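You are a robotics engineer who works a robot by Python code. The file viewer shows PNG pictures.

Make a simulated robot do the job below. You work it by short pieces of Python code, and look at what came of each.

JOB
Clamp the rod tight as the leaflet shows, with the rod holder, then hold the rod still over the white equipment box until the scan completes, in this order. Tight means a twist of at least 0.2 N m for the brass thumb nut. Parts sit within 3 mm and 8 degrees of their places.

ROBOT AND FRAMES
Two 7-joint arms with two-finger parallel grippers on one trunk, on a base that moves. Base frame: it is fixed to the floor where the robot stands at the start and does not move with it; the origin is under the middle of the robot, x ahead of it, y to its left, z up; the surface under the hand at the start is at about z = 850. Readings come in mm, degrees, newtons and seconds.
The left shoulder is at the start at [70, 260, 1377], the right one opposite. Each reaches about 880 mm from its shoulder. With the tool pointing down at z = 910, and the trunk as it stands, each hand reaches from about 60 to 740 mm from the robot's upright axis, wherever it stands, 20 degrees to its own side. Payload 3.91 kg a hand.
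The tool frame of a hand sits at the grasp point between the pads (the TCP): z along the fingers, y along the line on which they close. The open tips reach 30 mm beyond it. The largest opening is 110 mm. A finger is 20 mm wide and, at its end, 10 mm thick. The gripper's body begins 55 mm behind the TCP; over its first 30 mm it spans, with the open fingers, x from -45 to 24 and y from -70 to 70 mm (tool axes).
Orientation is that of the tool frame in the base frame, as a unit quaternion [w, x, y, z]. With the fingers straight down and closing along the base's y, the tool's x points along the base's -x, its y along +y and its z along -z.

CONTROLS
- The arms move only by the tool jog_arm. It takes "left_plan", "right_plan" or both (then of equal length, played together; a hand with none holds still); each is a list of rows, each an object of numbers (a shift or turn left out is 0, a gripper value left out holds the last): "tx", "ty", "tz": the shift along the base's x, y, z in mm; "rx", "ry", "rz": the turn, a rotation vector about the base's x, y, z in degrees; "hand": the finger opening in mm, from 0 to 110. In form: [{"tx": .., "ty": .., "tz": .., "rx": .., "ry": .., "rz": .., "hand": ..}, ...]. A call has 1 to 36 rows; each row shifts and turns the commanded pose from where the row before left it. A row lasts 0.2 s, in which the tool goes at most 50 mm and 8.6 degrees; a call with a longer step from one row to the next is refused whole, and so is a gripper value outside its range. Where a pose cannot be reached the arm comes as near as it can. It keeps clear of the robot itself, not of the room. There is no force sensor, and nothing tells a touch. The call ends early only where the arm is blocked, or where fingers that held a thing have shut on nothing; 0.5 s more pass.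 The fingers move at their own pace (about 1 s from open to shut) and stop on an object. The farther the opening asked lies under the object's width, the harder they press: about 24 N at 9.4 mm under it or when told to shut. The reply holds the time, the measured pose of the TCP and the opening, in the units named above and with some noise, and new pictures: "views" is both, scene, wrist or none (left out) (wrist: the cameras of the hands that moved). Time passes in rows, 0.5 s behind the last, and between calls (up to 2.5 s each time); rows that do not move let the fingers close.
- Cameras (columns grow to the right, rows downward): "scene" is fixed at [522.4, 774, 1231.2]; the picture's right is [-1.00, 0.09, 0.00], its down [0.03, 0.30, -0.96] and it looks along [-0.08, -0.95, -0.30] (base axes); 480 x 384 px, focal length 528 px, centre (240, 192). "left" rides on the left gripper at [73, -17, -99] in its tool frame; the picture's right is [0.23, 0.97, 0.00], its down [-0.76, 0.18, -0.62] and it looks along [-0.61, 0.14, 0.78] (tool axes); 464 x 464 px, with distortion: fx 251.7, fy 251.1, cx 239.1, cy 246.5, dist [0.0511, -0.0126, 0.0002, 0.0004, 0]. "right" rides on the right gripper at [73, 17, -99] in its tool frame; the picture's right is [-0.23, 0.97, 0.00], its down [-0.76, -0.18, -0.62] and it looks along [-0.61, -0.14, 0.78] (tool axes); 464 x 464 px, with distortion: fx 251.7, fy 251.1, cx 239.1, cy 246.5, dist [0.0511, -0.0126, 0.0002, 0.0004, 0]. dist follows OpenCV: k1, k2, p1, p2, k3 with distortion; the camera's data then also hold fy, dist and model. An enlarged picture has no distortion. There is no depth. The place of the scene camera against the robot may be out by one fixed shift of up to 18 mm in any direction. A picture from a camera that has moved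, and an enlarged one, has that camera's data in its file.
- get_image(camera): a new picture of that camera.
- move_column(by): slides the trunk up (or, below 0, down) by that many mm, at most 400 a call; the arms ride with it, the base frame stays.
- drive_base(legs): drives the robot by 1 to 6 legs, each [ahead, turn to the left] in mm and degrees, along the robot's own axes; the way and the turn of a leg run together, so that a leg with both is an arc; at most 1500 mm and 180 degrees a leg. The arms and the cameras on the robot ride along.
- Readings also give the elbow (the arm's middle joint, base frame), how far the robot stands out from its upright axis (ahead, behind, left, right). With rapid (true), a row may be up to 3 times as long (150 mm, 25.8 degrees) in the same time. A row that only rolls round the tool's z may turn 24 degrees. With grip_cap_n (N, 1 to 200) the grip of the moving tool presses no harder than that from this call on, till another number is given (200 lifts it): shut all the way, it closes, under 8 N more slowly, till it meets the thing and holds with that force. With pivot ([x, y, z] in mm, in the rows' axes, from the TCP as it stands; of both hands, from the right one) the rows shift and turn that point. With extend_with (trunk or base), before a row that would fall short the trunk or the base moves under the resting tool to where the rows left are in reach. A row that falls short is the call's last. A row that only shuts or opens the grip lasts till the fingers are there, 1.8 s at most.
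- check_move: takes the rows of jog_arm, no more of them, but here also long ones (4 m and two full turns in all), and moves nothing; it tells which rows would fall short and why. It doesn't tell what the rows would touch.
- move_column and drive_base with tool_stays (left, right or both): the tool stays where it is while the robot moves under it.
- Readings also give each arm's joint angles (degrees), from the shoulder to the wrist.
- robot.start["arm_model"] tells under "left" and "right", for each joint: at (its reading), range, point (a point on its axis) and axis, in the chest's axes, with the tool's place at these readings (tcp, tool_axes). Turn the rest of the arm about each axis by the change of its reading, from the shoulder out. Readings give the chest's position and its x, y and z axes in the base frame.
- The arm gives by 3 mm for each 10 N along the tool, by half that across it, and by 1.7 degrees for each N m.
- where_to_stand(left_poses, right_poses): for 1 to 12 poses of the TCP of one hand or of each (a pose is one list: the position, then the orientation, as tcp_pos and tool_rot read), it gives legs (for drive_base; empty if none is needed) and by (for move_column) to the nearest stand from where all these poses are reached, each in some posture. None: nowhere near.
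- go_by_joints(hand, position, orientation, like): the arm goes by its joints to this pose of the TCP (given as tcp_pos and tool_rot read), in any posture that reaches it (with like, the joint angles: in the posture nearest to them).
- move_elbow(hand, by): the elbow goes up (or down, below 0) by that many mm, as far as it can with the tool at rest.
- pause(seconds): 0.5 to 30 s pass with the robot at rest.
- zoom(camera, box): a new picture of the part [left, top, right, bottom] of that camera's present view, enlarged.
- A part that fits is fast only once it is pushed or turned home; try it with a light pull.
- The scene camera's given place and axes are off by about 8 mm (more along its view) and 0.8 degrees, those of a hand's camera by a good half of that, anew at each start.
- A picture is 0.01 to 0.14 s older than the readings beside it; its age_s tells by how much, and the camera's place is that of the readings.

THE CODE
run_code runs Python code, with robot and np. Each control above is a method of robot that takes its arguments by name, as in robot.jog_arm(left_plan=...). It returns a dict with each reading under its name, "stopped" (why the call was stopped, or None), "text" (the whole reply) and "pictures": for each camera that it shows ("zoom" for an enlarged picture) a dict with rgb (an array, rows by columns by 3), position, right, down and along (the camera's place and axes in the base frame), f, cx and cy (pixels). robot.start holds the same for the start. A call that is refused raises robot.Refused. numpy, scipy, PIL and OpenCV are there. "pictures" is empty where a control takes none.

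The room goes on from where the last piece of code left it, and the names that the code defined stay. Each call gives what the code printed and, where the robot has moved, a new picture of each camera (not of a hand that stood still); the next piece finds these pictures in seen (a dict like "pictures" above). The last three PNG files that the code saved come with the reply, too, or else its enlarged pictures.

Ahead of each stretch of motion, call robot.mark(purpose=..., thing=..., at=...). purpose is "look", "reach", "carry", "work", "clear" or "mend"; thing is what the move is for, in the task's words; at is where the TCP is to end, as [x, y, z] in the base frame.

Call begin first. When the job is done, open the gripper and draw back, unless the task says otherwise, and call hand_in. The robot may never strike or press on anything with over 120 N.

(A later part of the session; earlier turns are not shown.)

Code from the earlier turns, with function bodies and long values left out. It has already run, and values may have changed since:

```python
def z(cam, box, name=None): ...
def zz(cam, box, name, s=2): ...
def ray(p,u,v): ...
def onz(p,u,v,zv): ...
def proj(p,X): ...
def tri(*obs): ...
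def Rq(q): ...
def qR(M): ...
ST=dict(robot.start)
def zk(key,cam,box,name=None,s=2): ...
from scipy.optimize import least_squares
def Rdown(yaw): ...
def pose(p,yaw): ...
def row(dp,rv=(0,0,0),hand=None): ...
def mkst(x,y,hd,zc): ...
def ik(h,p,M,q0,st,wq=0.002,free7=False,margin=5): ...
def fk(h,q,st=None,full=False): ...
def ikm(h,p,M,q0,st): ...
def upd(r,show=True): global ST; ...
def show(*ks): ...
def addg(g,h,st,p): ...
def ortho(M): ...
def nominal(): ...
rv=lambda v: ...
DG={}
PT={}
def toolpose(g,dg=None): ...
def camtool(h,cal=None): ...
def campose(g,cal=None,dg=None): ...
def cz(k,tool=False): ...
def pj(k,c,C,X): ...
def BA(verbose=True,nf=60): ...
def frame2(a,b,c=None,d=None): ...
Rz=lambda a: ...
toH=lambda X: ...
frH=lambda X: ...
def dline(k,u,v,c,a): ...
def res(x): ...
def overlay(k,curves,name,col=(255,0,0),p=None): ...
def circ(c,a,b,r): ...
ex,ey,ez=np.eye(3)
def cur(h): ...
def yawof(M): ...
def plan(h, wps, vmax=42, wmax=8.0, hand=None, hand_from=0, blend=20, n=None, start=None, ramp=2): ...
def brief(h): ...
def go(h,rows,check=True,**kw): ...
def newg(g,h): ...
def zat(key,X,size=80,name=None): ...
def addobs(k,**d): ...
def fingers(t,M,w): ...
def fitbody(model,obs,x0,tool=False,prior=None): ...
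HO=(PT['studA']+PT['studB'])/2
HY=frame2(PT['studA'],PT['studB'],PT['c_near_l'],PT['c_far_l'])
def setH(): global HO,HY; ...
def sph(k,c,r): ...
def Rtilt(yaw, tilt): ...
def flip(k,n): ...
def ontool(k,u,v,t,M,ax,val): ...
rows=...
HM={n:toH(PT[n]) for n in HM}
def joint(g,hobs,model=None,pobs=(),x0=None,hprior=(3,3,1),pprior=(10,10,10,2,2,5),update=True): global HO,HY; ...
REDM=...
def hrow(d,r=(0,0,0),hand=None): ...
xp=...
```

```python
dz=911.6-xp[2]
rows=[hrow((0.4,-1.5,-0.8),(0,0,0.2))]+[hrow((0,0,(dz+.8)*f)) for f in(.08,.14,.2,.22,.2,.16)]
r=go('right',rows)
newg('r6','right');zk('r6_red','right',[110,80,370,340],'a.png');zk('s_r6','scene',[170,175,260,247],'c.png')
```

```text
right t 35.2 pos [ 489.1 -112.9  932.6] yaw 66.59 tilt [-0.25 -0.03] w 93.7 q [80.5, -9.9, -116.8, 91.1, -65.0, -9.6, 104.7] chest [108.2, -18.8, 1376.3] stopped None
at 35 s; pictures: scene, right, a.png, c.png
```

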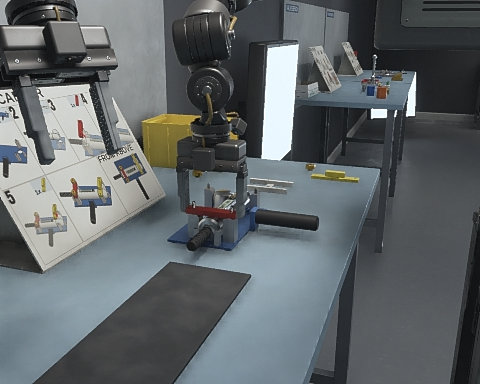

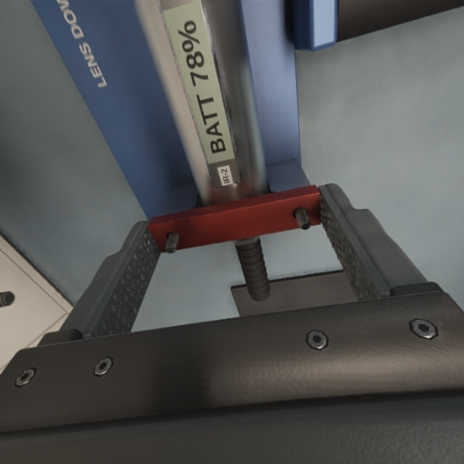

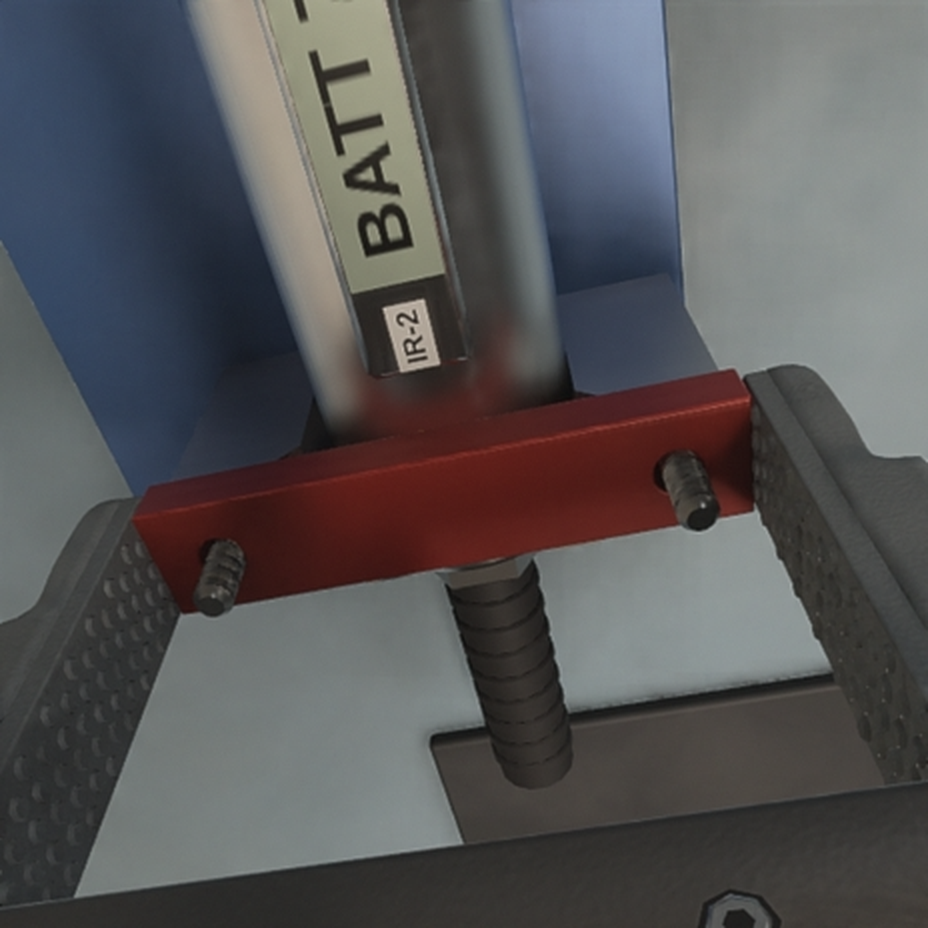

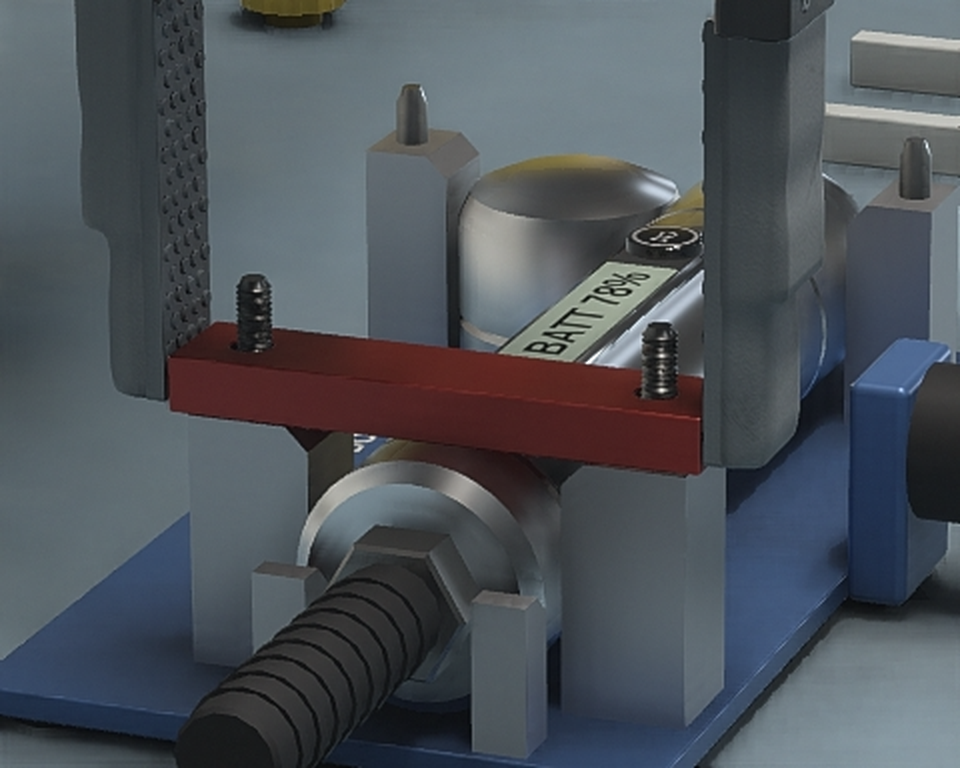

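```python
zk('r6_a','right',[260,175,340,255]);zk('r6_b','right',[135,200,215,280])
t,M=cur('right')
N1=PT['n1'];T=np.array([N1[0],N1[1],945.])
robot.mark(purpose='clear',thing='red clamp bar',at=(t+[0,0,45]).tolist())
r=go('right',[row((0,0,0),hand=106),row((0,0,10)),row((0,-2,20)),row((0,-4,20))])
t,M=cur('right')
robot.mark(purpose='reach',thing='brass thumb nut',at=[float(N1[0]),float(N1[1]),884])
rows=plan('right',[((t+T)/2+[0,0,30],Rdown(157)),(T+[0,0,12],Rdown(248)),(T,None)],vmax=40,wmax=8.5,hand=46,ramp=1)
print(len(rows));r=go('right',rows)
newg('r7','right');zat('r7_n',N1,80);overlay('r7_n',[[N1],circ(N1,ex,ey,11.3)],'c.png');show('r6_a','r6_b')
```

```text
right t 37.0 pos [ 487.8 -118.3  984. ] yaw 66.59 tilt [-0.16  0.03] w 106.7 q [85.6, -8.0, -112.3, 97.6, -69.0, -7.0, 108.8] chest [108.0, -18.8, 1376.2] stopped None
23
right t 42.0 pos [ 515.6 -552.6  943.5] yaw -112.18 tilt [-0.16  0.03] w 45.9 q [88.3, 34.9, -127.2, 76.9, -52.5, 6.7, -132.6] chest [108.2, -18.8, 1377.2] stopped None
at 42 s; pictures: scene, right, c.png, a.png, b.png
```

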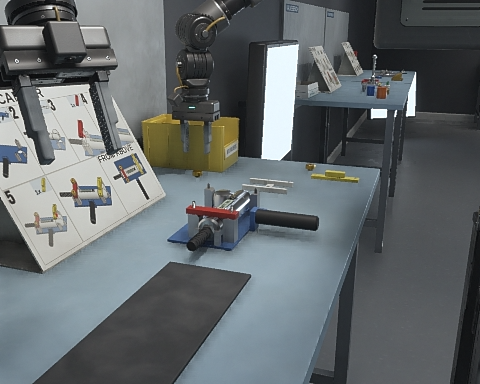

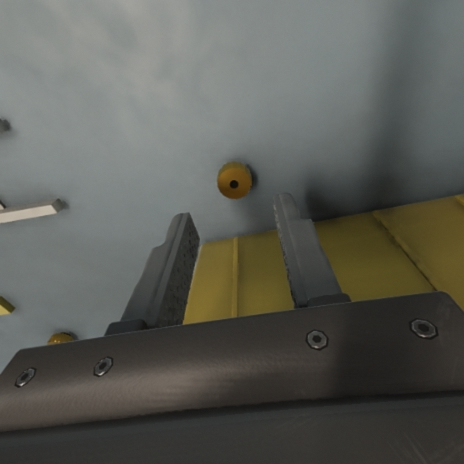

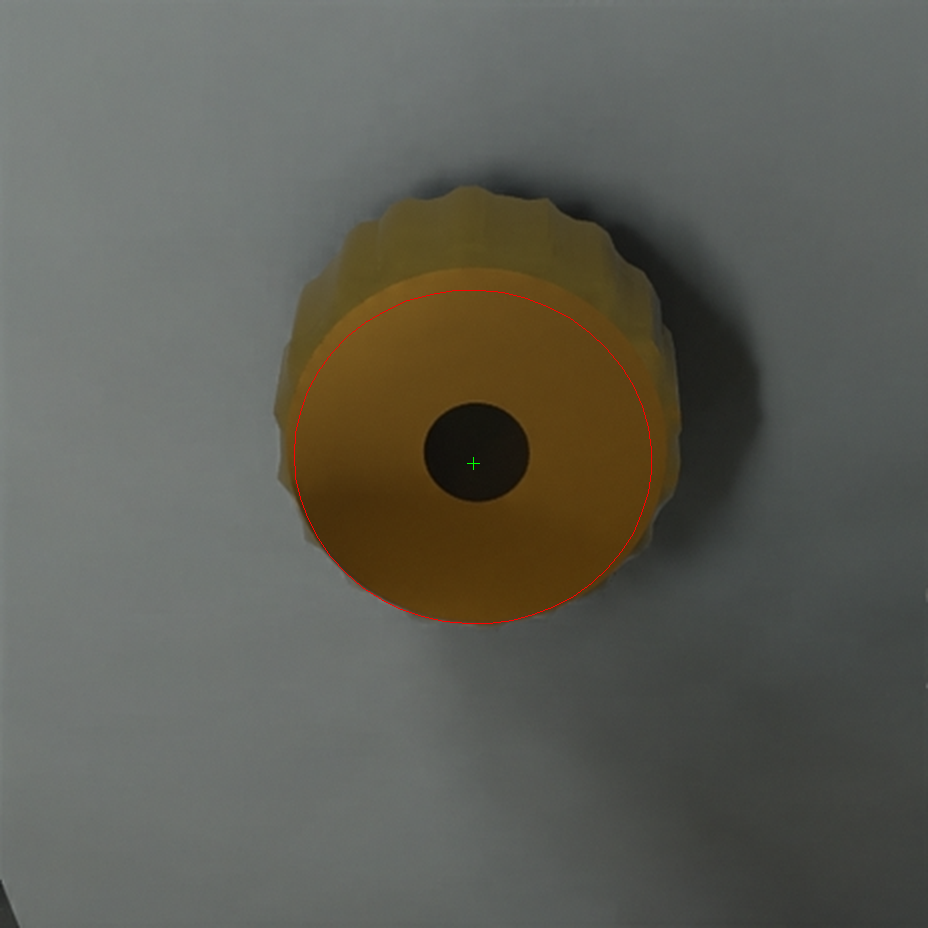

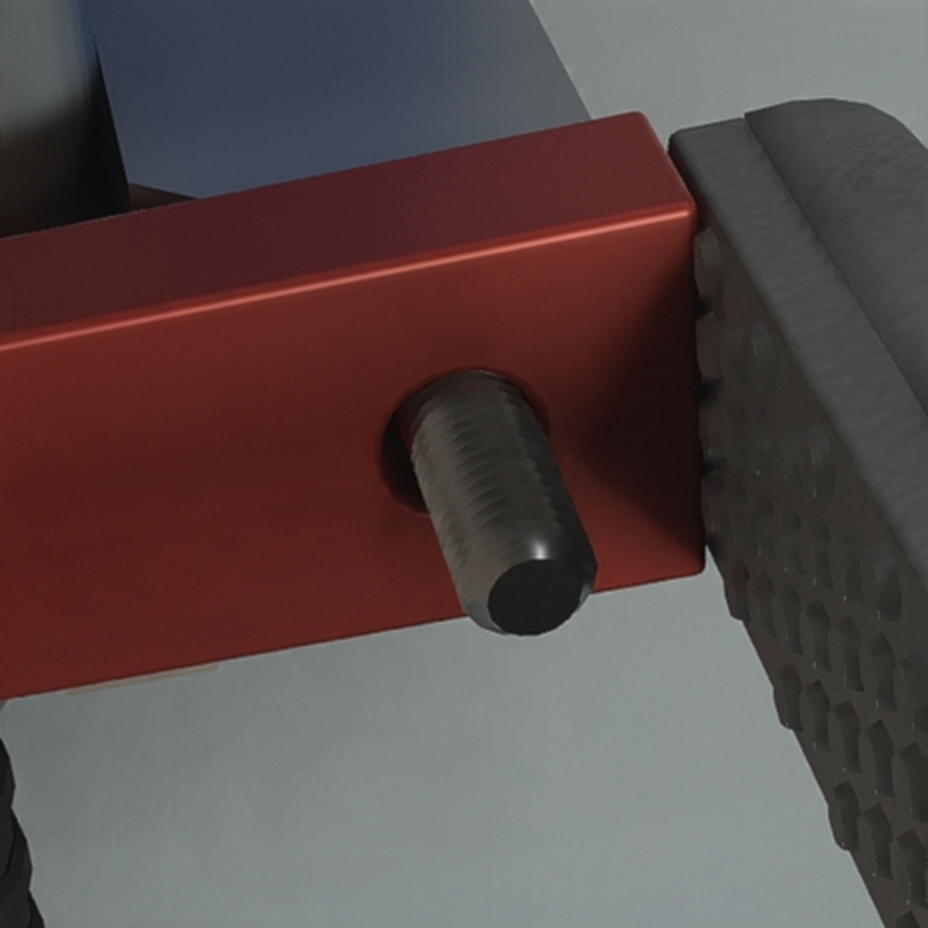

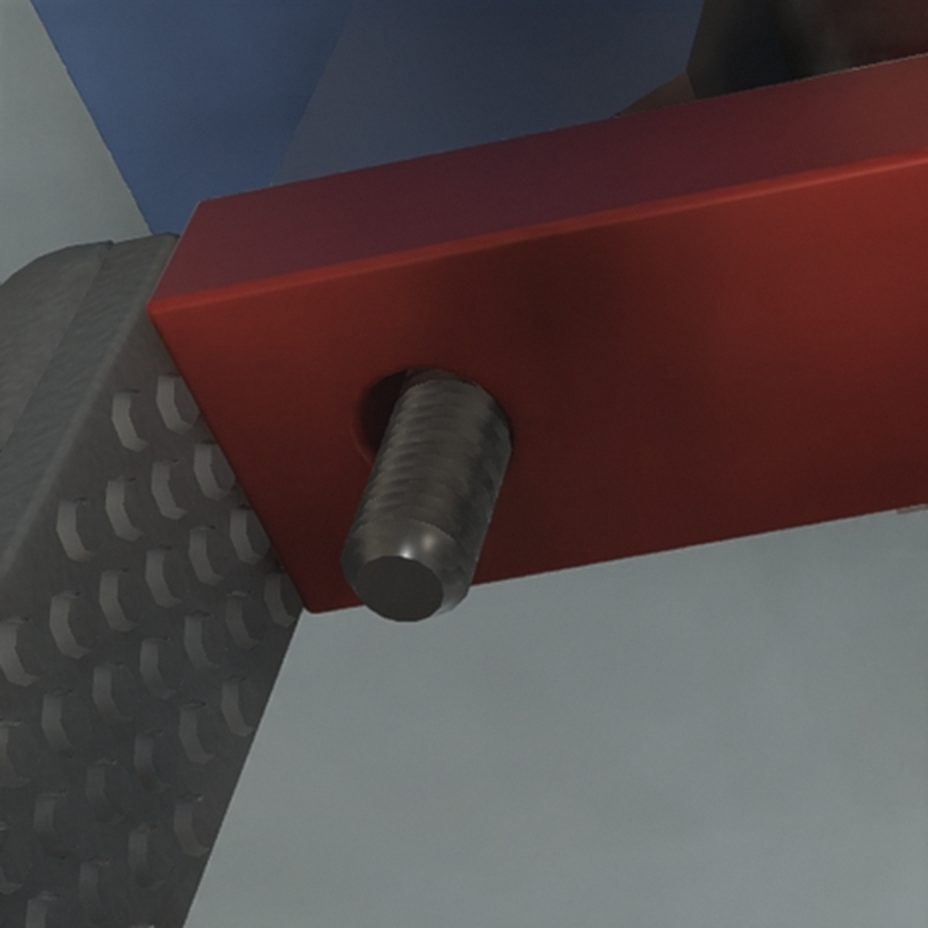

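```python
addobs('r7_n',n1=(476.5,453))
nominal();BA(False)
N1=PT['n1'];t,M=toolpose('r7');print(N1,t)
T=np.array([N1[0],N1[1],N1[2]+18.5])
r=go('right',plan('right',[(T+[0,0,30],Rdown(248)),(T,None)],vmax=18,blend=10,start=(t,M),ramp=1))
newg('r8','right');zk('r8_n','right',[190,185,290,285],'a.png');zat('s_r8',N1,80,'b.png')
```

```text
chi2 111.94326388466732 210 4
scene [-11.4   -5.18 -14.84  -0.01   0.35   0.45] sd [1.03 1.72 1.24 0.05 0.06 0.05]
left [-0.04 -2.93 10.65 -0.45  0.1   0.07] sd [0.36 0.23 0.47 0.07 0.08 0.06]
right [ 2.14  2.56  5.27 -0.08  0.17 -0.45] sd [0.48 0.43 0.5  0.12 0.15 0.08]
fing [ 9.7   0.44 30.  ] sd [0.06 0.22 0.01]
l0 [-0.52 -0.51  0.59 -0.01  0.02  0.12]
l1 [ 0.51  0.5  -0.4  -0.01  0.06 -0.02]
l2 [ 0.16  0.45 -0.42  0.04 -0.07 -0.04]
l5 [ 0.12 -0.22  0.54  0.01  0.04 -0.04]
l6 [ 0.27 -0.09 -0.09  0.    0.01  0.02]
r0 [-0.19  0.12  0.07 -0.01 -0.04  0.02]
r1 [ 0.06  0.14 -0.45  0.02  0.   -0.01]
r2 [-0.38  0.3  -0.57  0.02  0.02  0.01]
r3 [ 0.21 -0.45  0.65 -0.01  0.01 -0.01]
r7 [-0.19 -0.22  0.13 -0.01  0.01  0.  ]
[ 513.43 -553.41  864.83] [ 515.18 -552.64  944.35]
right t 43.5 pos [ 512.3 -554.   883.3] yaw -111.60 tilt [ 0.22 -0.13] w 45.9 q [80.7, 32.2, -127.9, 69.1, -46.7, 6.2, -135.6] chest [107.7, -19.2, 1377.2] stopped None
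at 43 s; pictures: scene, right, a.png, b.png
```

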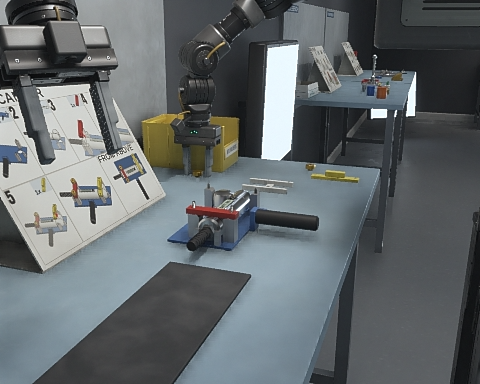

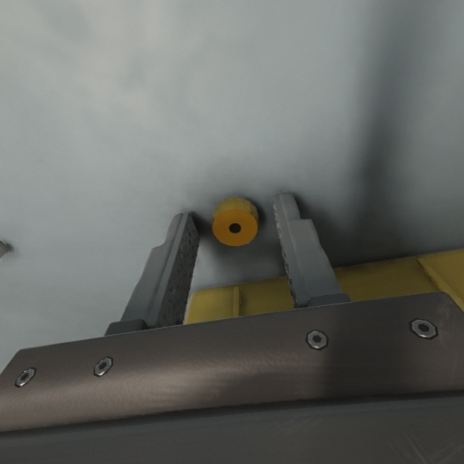

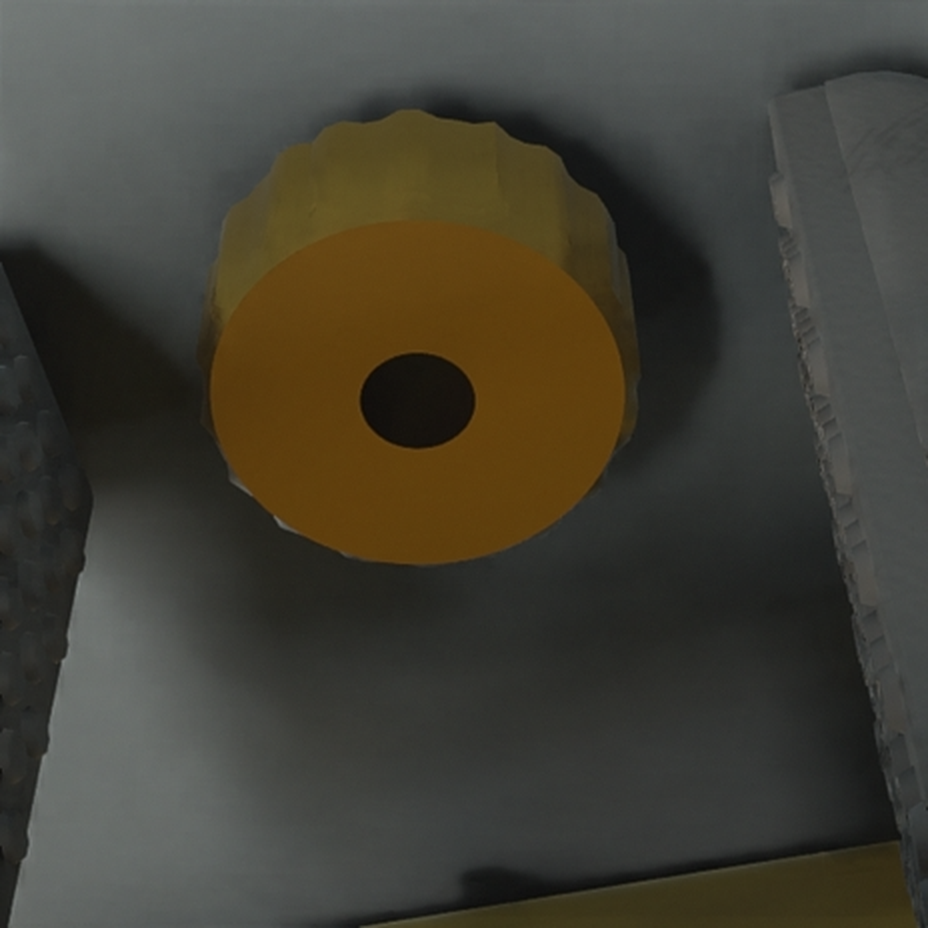

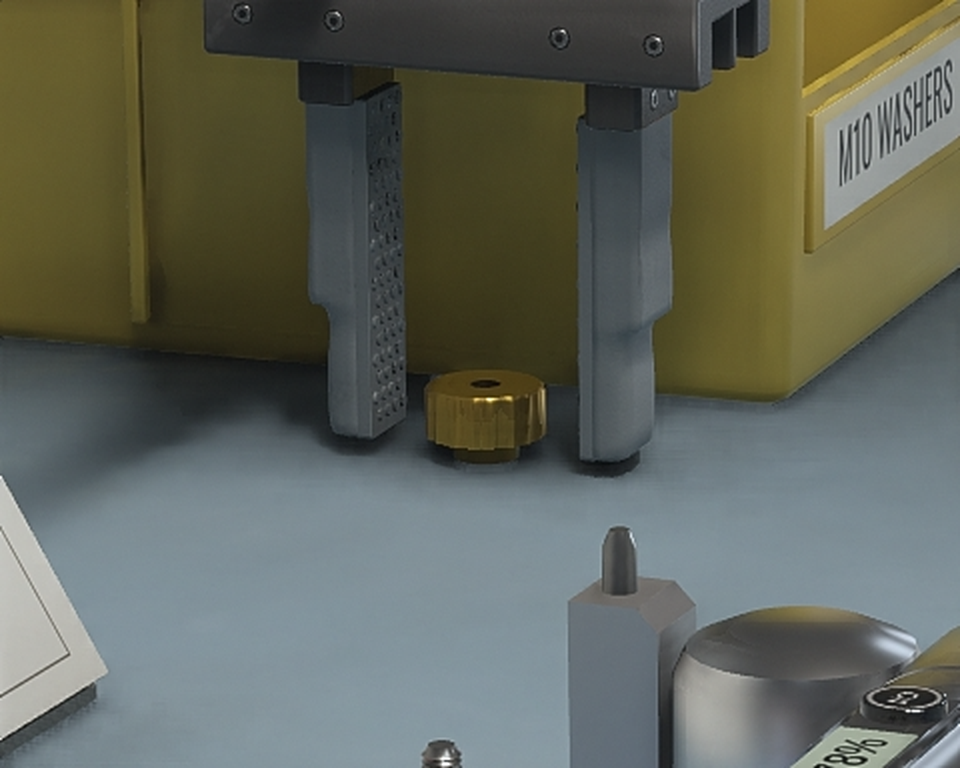

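```python
addobs('r8_n',n1=(418,401));BA(False)
t,M=toolpose('r8');print('nut in tool',M.T@(PT['n1']-t))
overlay('s_r8',fingers(t,M,45.9)+[[PT['n1']]],'a.png')
def inT(k,u,v,zv):
    o,d=ray(cz(k,True),u,v);return o+d*(zv-o[2])/d[2]
for zv in(18,19,20):print(inT('r8_n',418,401,zv),np.linalg.norm(inT('r8_n',211,392,zv)-inT('r8_n',626,392,zv)))
print(np.linalg.norm(onz(cz('r1_n2'),273,440,PT['n2'][2])-onz(cz('r1_n2'),673,478,PT['n2'][2])))
```

```text
chi2 112.23776626211753 212 3
scene [-11.4   -5.24 -14.86  -0.01   0.35   0.45] sd [1.03 1.69 1.24 0.05 0.06 0.05]
left [-0.07 -2.94 10.67 -0.45  0.11  0.07] sd [0.34 0.23 0.44 0.07 0.08 0.05]
right [ 2.08  2.53  5.26 -0.09  0.19 -0.46] sd [0.45 0.41 0.48 0.12 0.15 0.08]
fing [ 9.7   0.42 30.  ] sd [0.06 0.2  0.01]
l0 [-0.53 -0.51  0.59 -0.01  0.02  0.12]
l1 [ 0.5   0.51 -0.42 -0.01  0.06 -0.02]
l2 [ 0.14  0.45 -0.42  0.04 -0.07 -0.04]
l5 [ 0.11 -0.21  0.53  0.01  0.04 -0.04]
l6 [ 0.25 -0.07 -0.1   0.    0.01  0.02]
r0 [-0.19  0.17  0.09 -0.01 -0.04  0.02]
r1 [ 0.06  0.17 -0.44  0.02  0.   -0.01]
r2 [-0.36  0.33 -0.59  0.02  0.02  0.01]
r3 [ 0.18 -0.39  0.62 -0.    0.01 -0.01]
r7 [-0.23 -0.13  0.11 -0.    0.01  0.  ]
r8 [ 0.12 -0.28  0.11 -0.   -0.   -0.  ]
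nut in tool [ 0.79  0.8  18.76]
[ 1.29  0.92 18.  ] 23.905067488142915
[ 0.63  0.76 19.  ] 24.119011358536042
[-0.03  0.59 20.  ] 24.332955228929176
24.068720635716353
at 43 s; pictures: a.png
```

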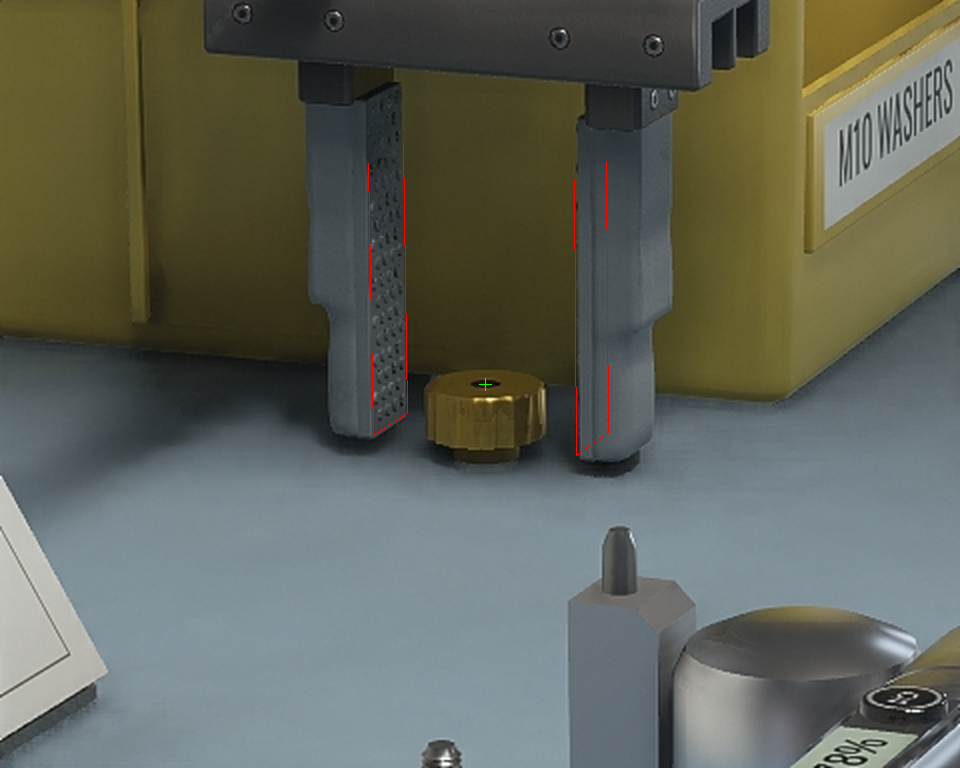

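```python
r=go('right',[row(M@np.array([.6,.6,0]),hand=0),row((0,0,0),hand=0)])
assert 22<ST['right_gripper_width']<28
t=t+M@np.array([.6,.6,0])
T=frH([36,0,968])
robot.mark(purpose='carry',thing='brass thumb nut',at=frH([36,0,956]).tolist())
rows=plan('right',[(t+[0,0,35],None),(t+[0,25,100],None),(T+[0,0,30],Rdown(328)),(T,None)],vmax=42,wmax=8.4,blend=35,start=(t,M))
r=go('right',rows)
newg('r9','right');zk('r9_n','right',[190,185,290,285],'a.png');zk('r9_h','right',[130,30,350,250],'b.png');zk('s_r9','scene',[170,175,260,247],'c.png')
```

```text
right t 44.4 pos [ 513.2 -553.6  884.4] yaw -111.60 tilt [ 0.22 -0.13] w 25.0 q [80.7, 32.0, -127.9, 68.8, -46.7, 6.5, -135.7] chest [107.9, -19.1, 1377.2] stopped None
right t 47.8 pos [ 520.  -125.6  968.3] yaw -32.27 tilt [-0.14 -0.08] w 25.0 q [89.4, -11.5, -122.5, 90.2, -57.7, -0.7, -155.6] chest [108.4, -18.8, 1381.5] stopped None
at 48 s; pictures: scene, right, a.png, b.png, c.png
```

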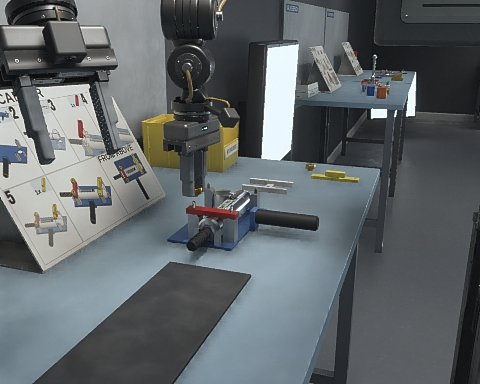

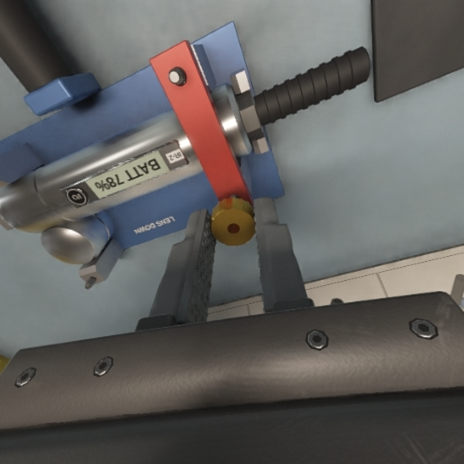

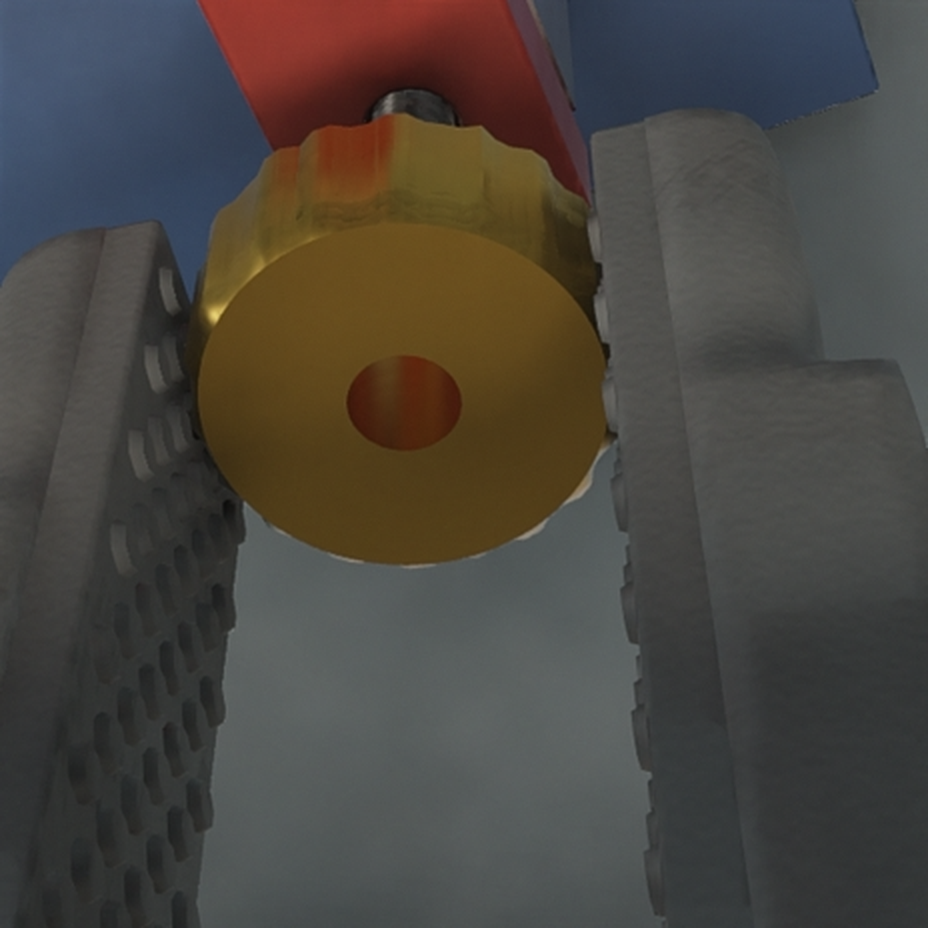

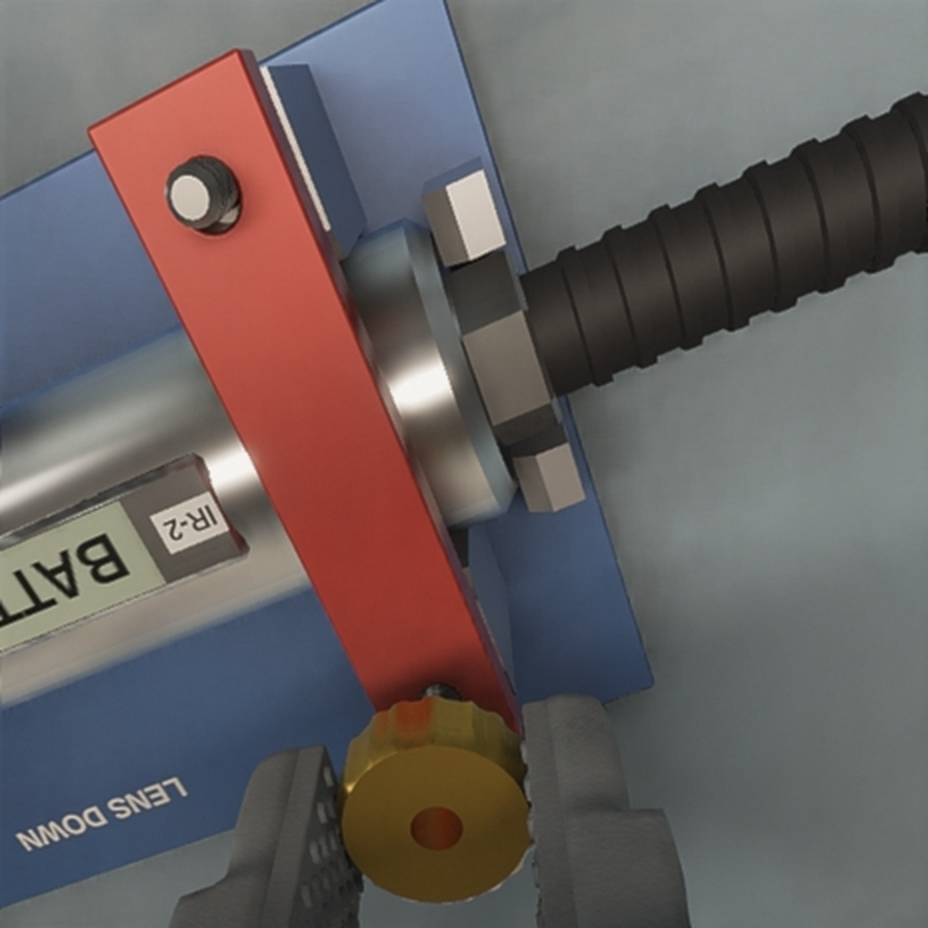

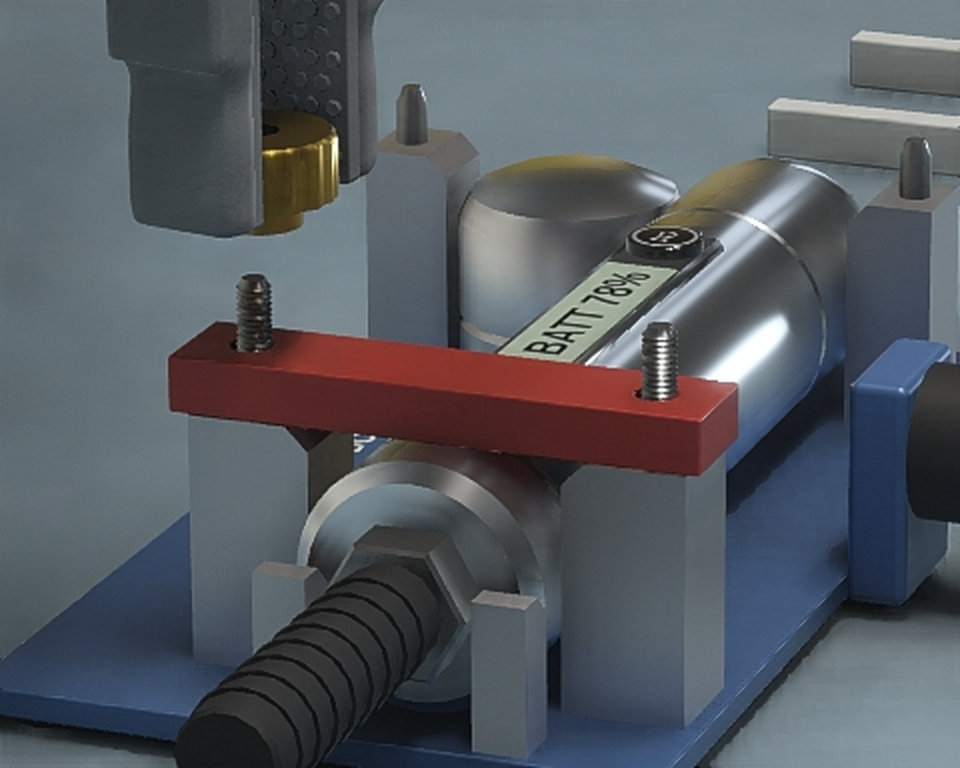

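```python
zat('r9_p',frH(HM['pinB']),80)
xp=joint('r9',[('r9_h',dict(studA=(189,197),postA_tl=(269,68))),('r9_n',dict(c_far_l=(878,91))),('s_r9',dict(studA=(660,326),studB=(254,277),pinA=(917,139),pinB=(412,86)))],
 dict(top=(0,0,0)),[('r9_n',dict(top=(404.5,403))),('s_r9',dict(top=(260,130)))],x0=[36,0,950,0,0,0],hprior=(.3,.3,.1))
t,M=toolpose('r9');print(M.T@(frH(xp[:3])-t),inT('r9_n',404.5,403,19.3))
overlay('r9_p',[[frH(HM[n])] for n in HM],'a.png')
c=frH(xp[:3]);overlay('s_r9',[circ(c,ex,ey,12),circ(c,ex,ey,3.3),circ(c-ez*16,ex,ey,7)]+fingers(t,M,25),'b.png')
```

```text
dg [-0.26  0.73  0.77  0.02 -0.07  0.02] holder shift [ 0.2   0.55 -0.02] sd [0.1  0.2  0.05]
part in holder [ 34.01   0.94 949.6    0.     0.     0.  ] sd [0.22 0.25 0.21 2.   2.   5.  ]
tool in holder [ 34.65   0.96 968.7 ] yaw -8.69 tilt [-0.01 -0.14]
[ 0.63 -0.07 19.11] [ 0.47 -0.1  19.3 ]
at 48 s; pictures: a.png, b.png
```

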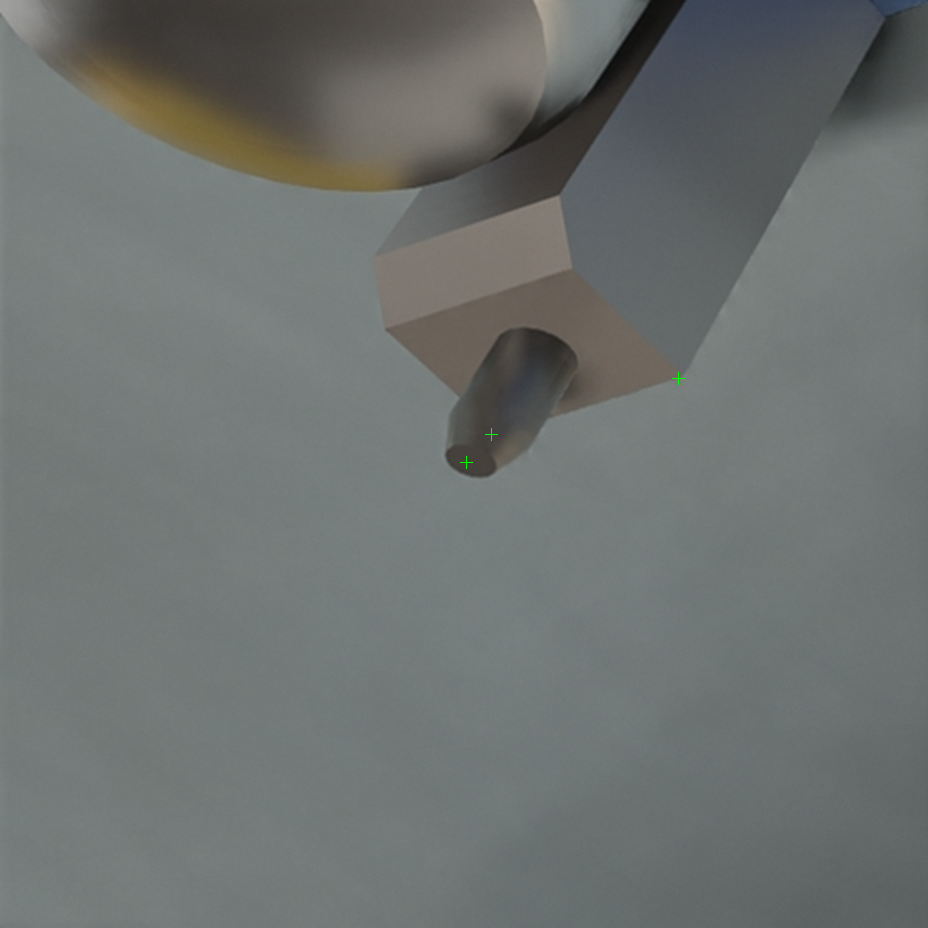

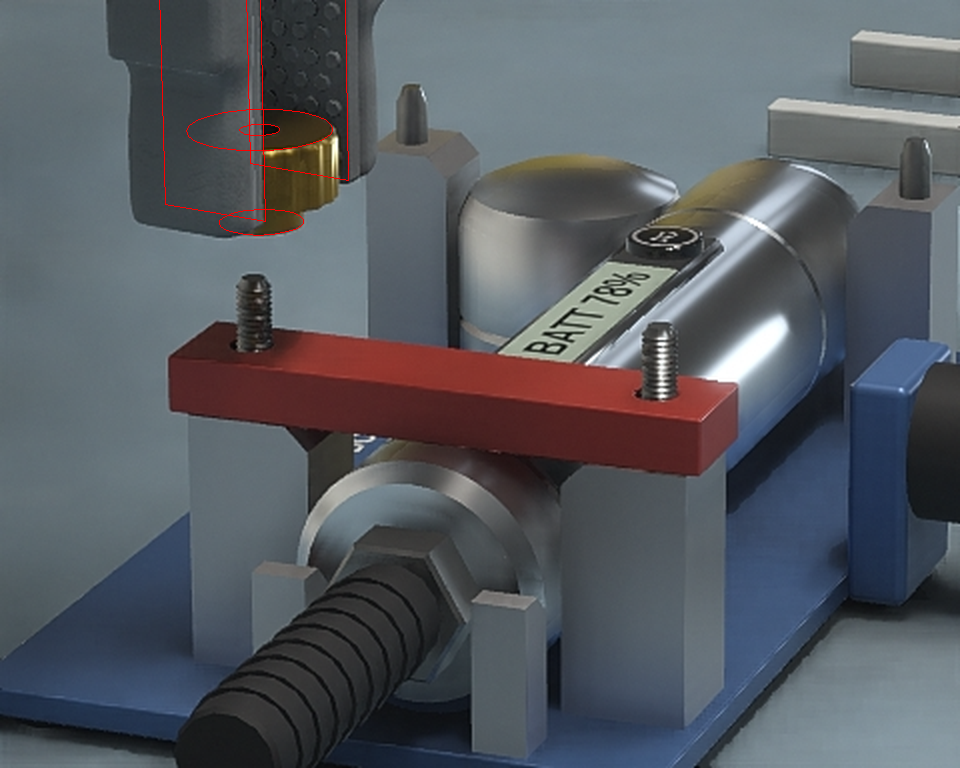

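```python
r=go('right',[hrow((1.1,-.5,-4)),hrow((.6,-.3,-3.5)),hrow((0,0,-1.5))])
newg('r10','right');zk('r10_n','right',[190,185,290,285],'a.png');zk('r10_h','right',[130,30,350,250],'b.png');zk('s_r10','scene',[170,175,260,247],'c.png')
```

```text
right t 48.7 pos [ 521.5 -127.3  960.2] yaw -31.69 tilt [-0.17 -0.19] w 25.0 q [88.6, -11.4, -123.4, 89.2, -57.0, -0.9, -157.0] chest [108.6, -18.4, 1382.1] stopped None
at 49 s; pictures: scene, right, a.png, b.png, c.png
```

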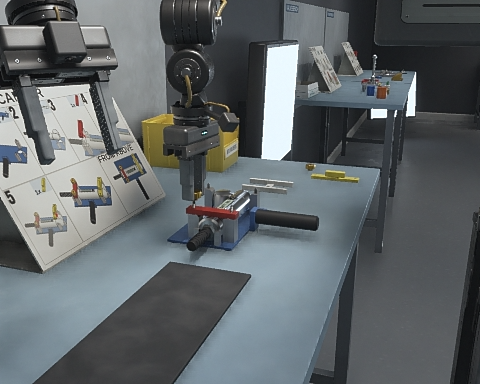

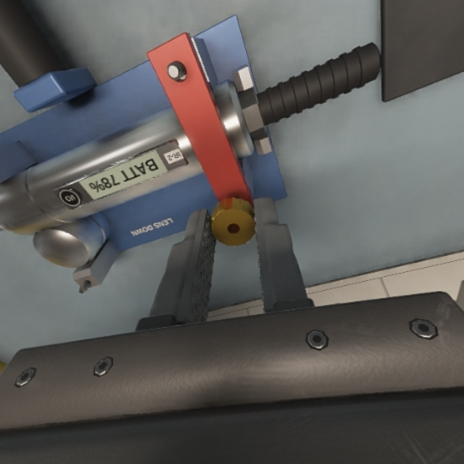

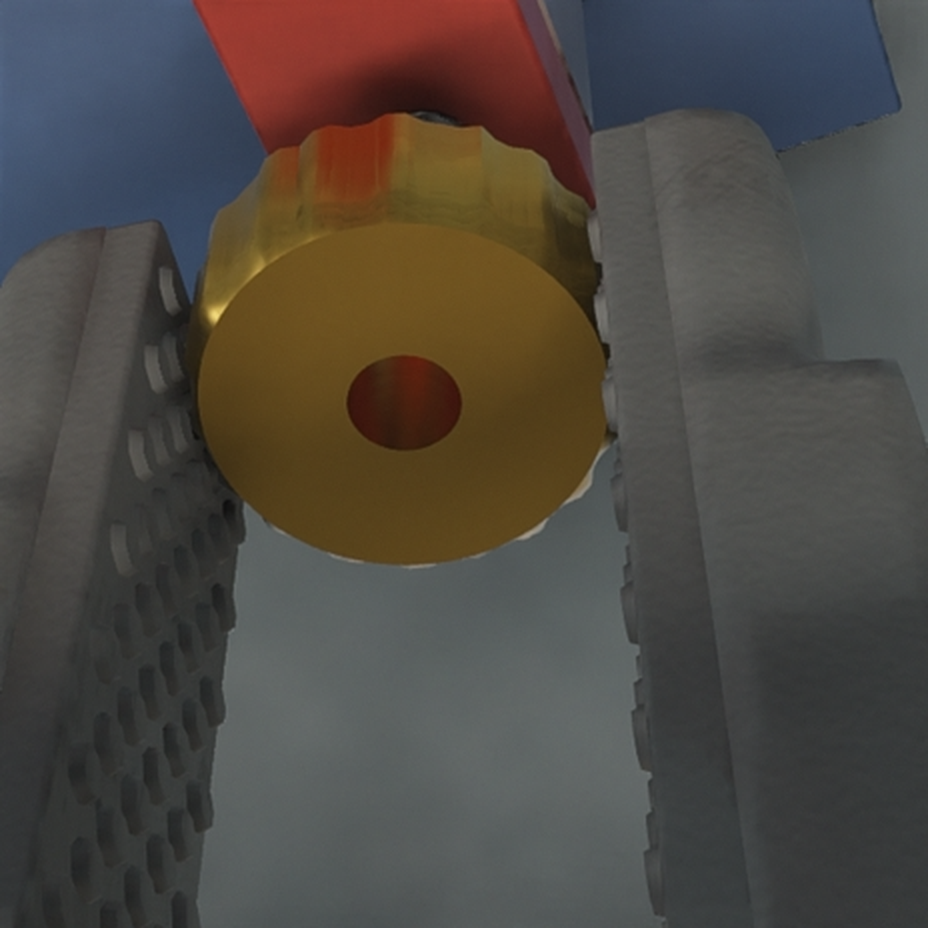

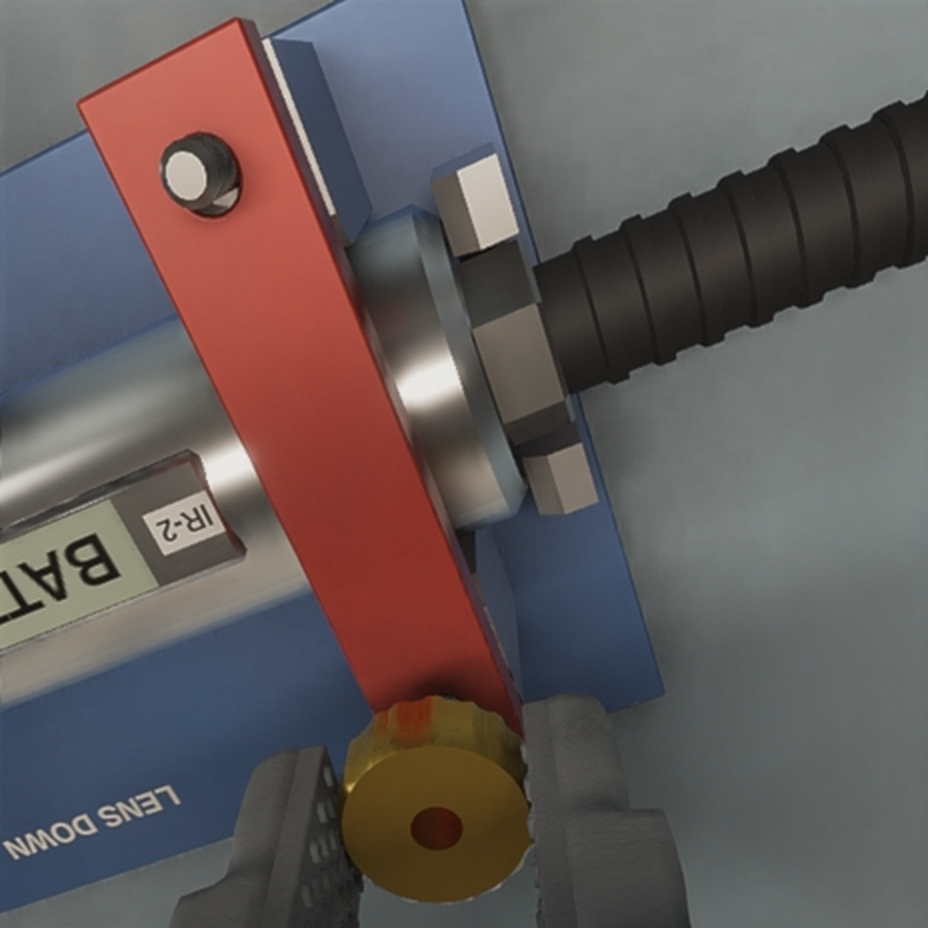

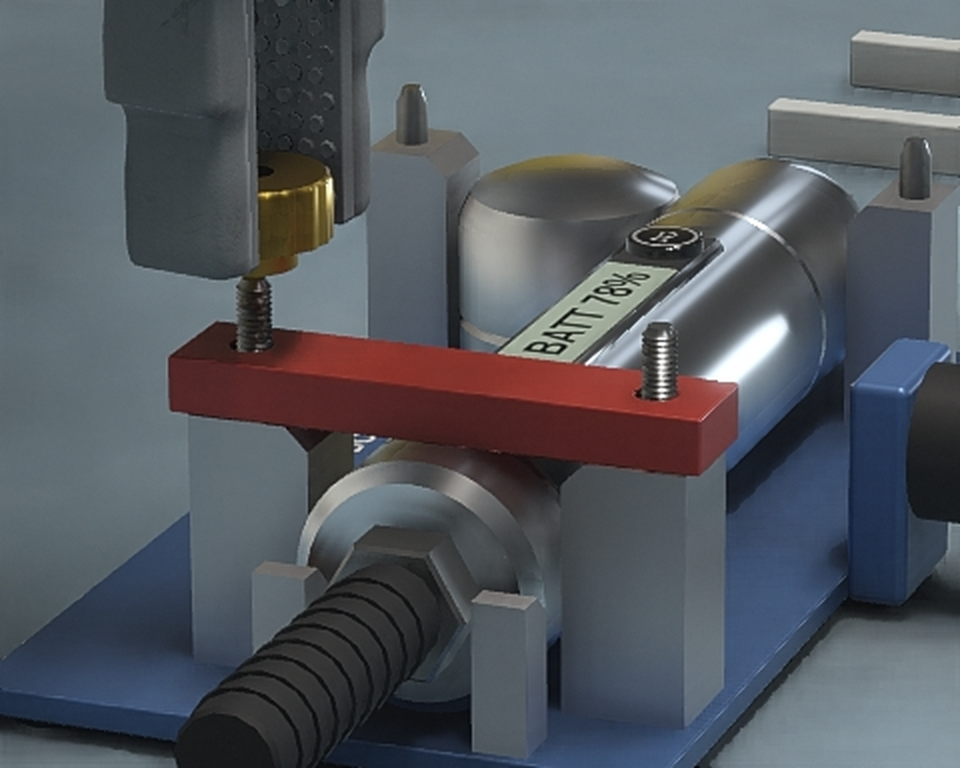

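```python
SH=dict(studA=(660,326),pinA=(917,139),pinB=(412,86))
xp=joint('r10',[('r10_h',dict(studA=(185,175),postA_tl=(269,39))),('r10_n',dict(c_far_l=(902,108))),('s_r10',SH)],
 dict(top=(0,0,0)),[('r10_n',dict(top=(404.5,403))),('s_r10',dict(top=(254,172)))],x0=[36,0,942,0,0,0],hprior=(.1,.1,.05))
d=np.array([36-xp[0],-xp[1]])
robot.mark(purpose='work',thing='brass thumb nut',at=frH([36,0,947]).tolist())
dz=(923.5+16-3.5)-xp[2];print(d,dz)
r=go('right',[hrow((d[0]*.8,d[1]*.8,-1.5)),hrow((0,0,(dz+1.5)/2)),hrow((0,0,(dz+1.5)/2))])
newg('r11','right');zk('r11_n','right',[190,185,290,285],'a.png');zk('r11_h','right',[130,30,350,250],'b.png');zk('s_r11','scene',[170,175,260,247],'c.png')
```

```text
dg [-0.09  0.15  0.74 -0.04 -0.09 -0.08] holder shift [0.01 0.07 0.01] sd [0.07 0.1  0.04]
part in holder [ 36.07  -0.92 941.61   0.     0.     0.  ] sd [0.21 0.23 0.21 2.   2.   5.  ]
tool in holder [ 36.53  -0.81 961.  ] yaw -8.26 tilt [ 0.01 -0.16]
[-0.07  0.92] -5.614746988476554
right t 49.6 pos [ 520.8 -127.1  953.3] yaw -31.80 tilt [-0.03 -0.11] w 25.0 q [87.8, -11.6, -123.9, 88.4, -56.6, -1.3, -157.4] chest [108.8, -18.4, 1382.1] stopped None
at 50 s; pictures: scene, right, a.png, b.png, c.png
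```

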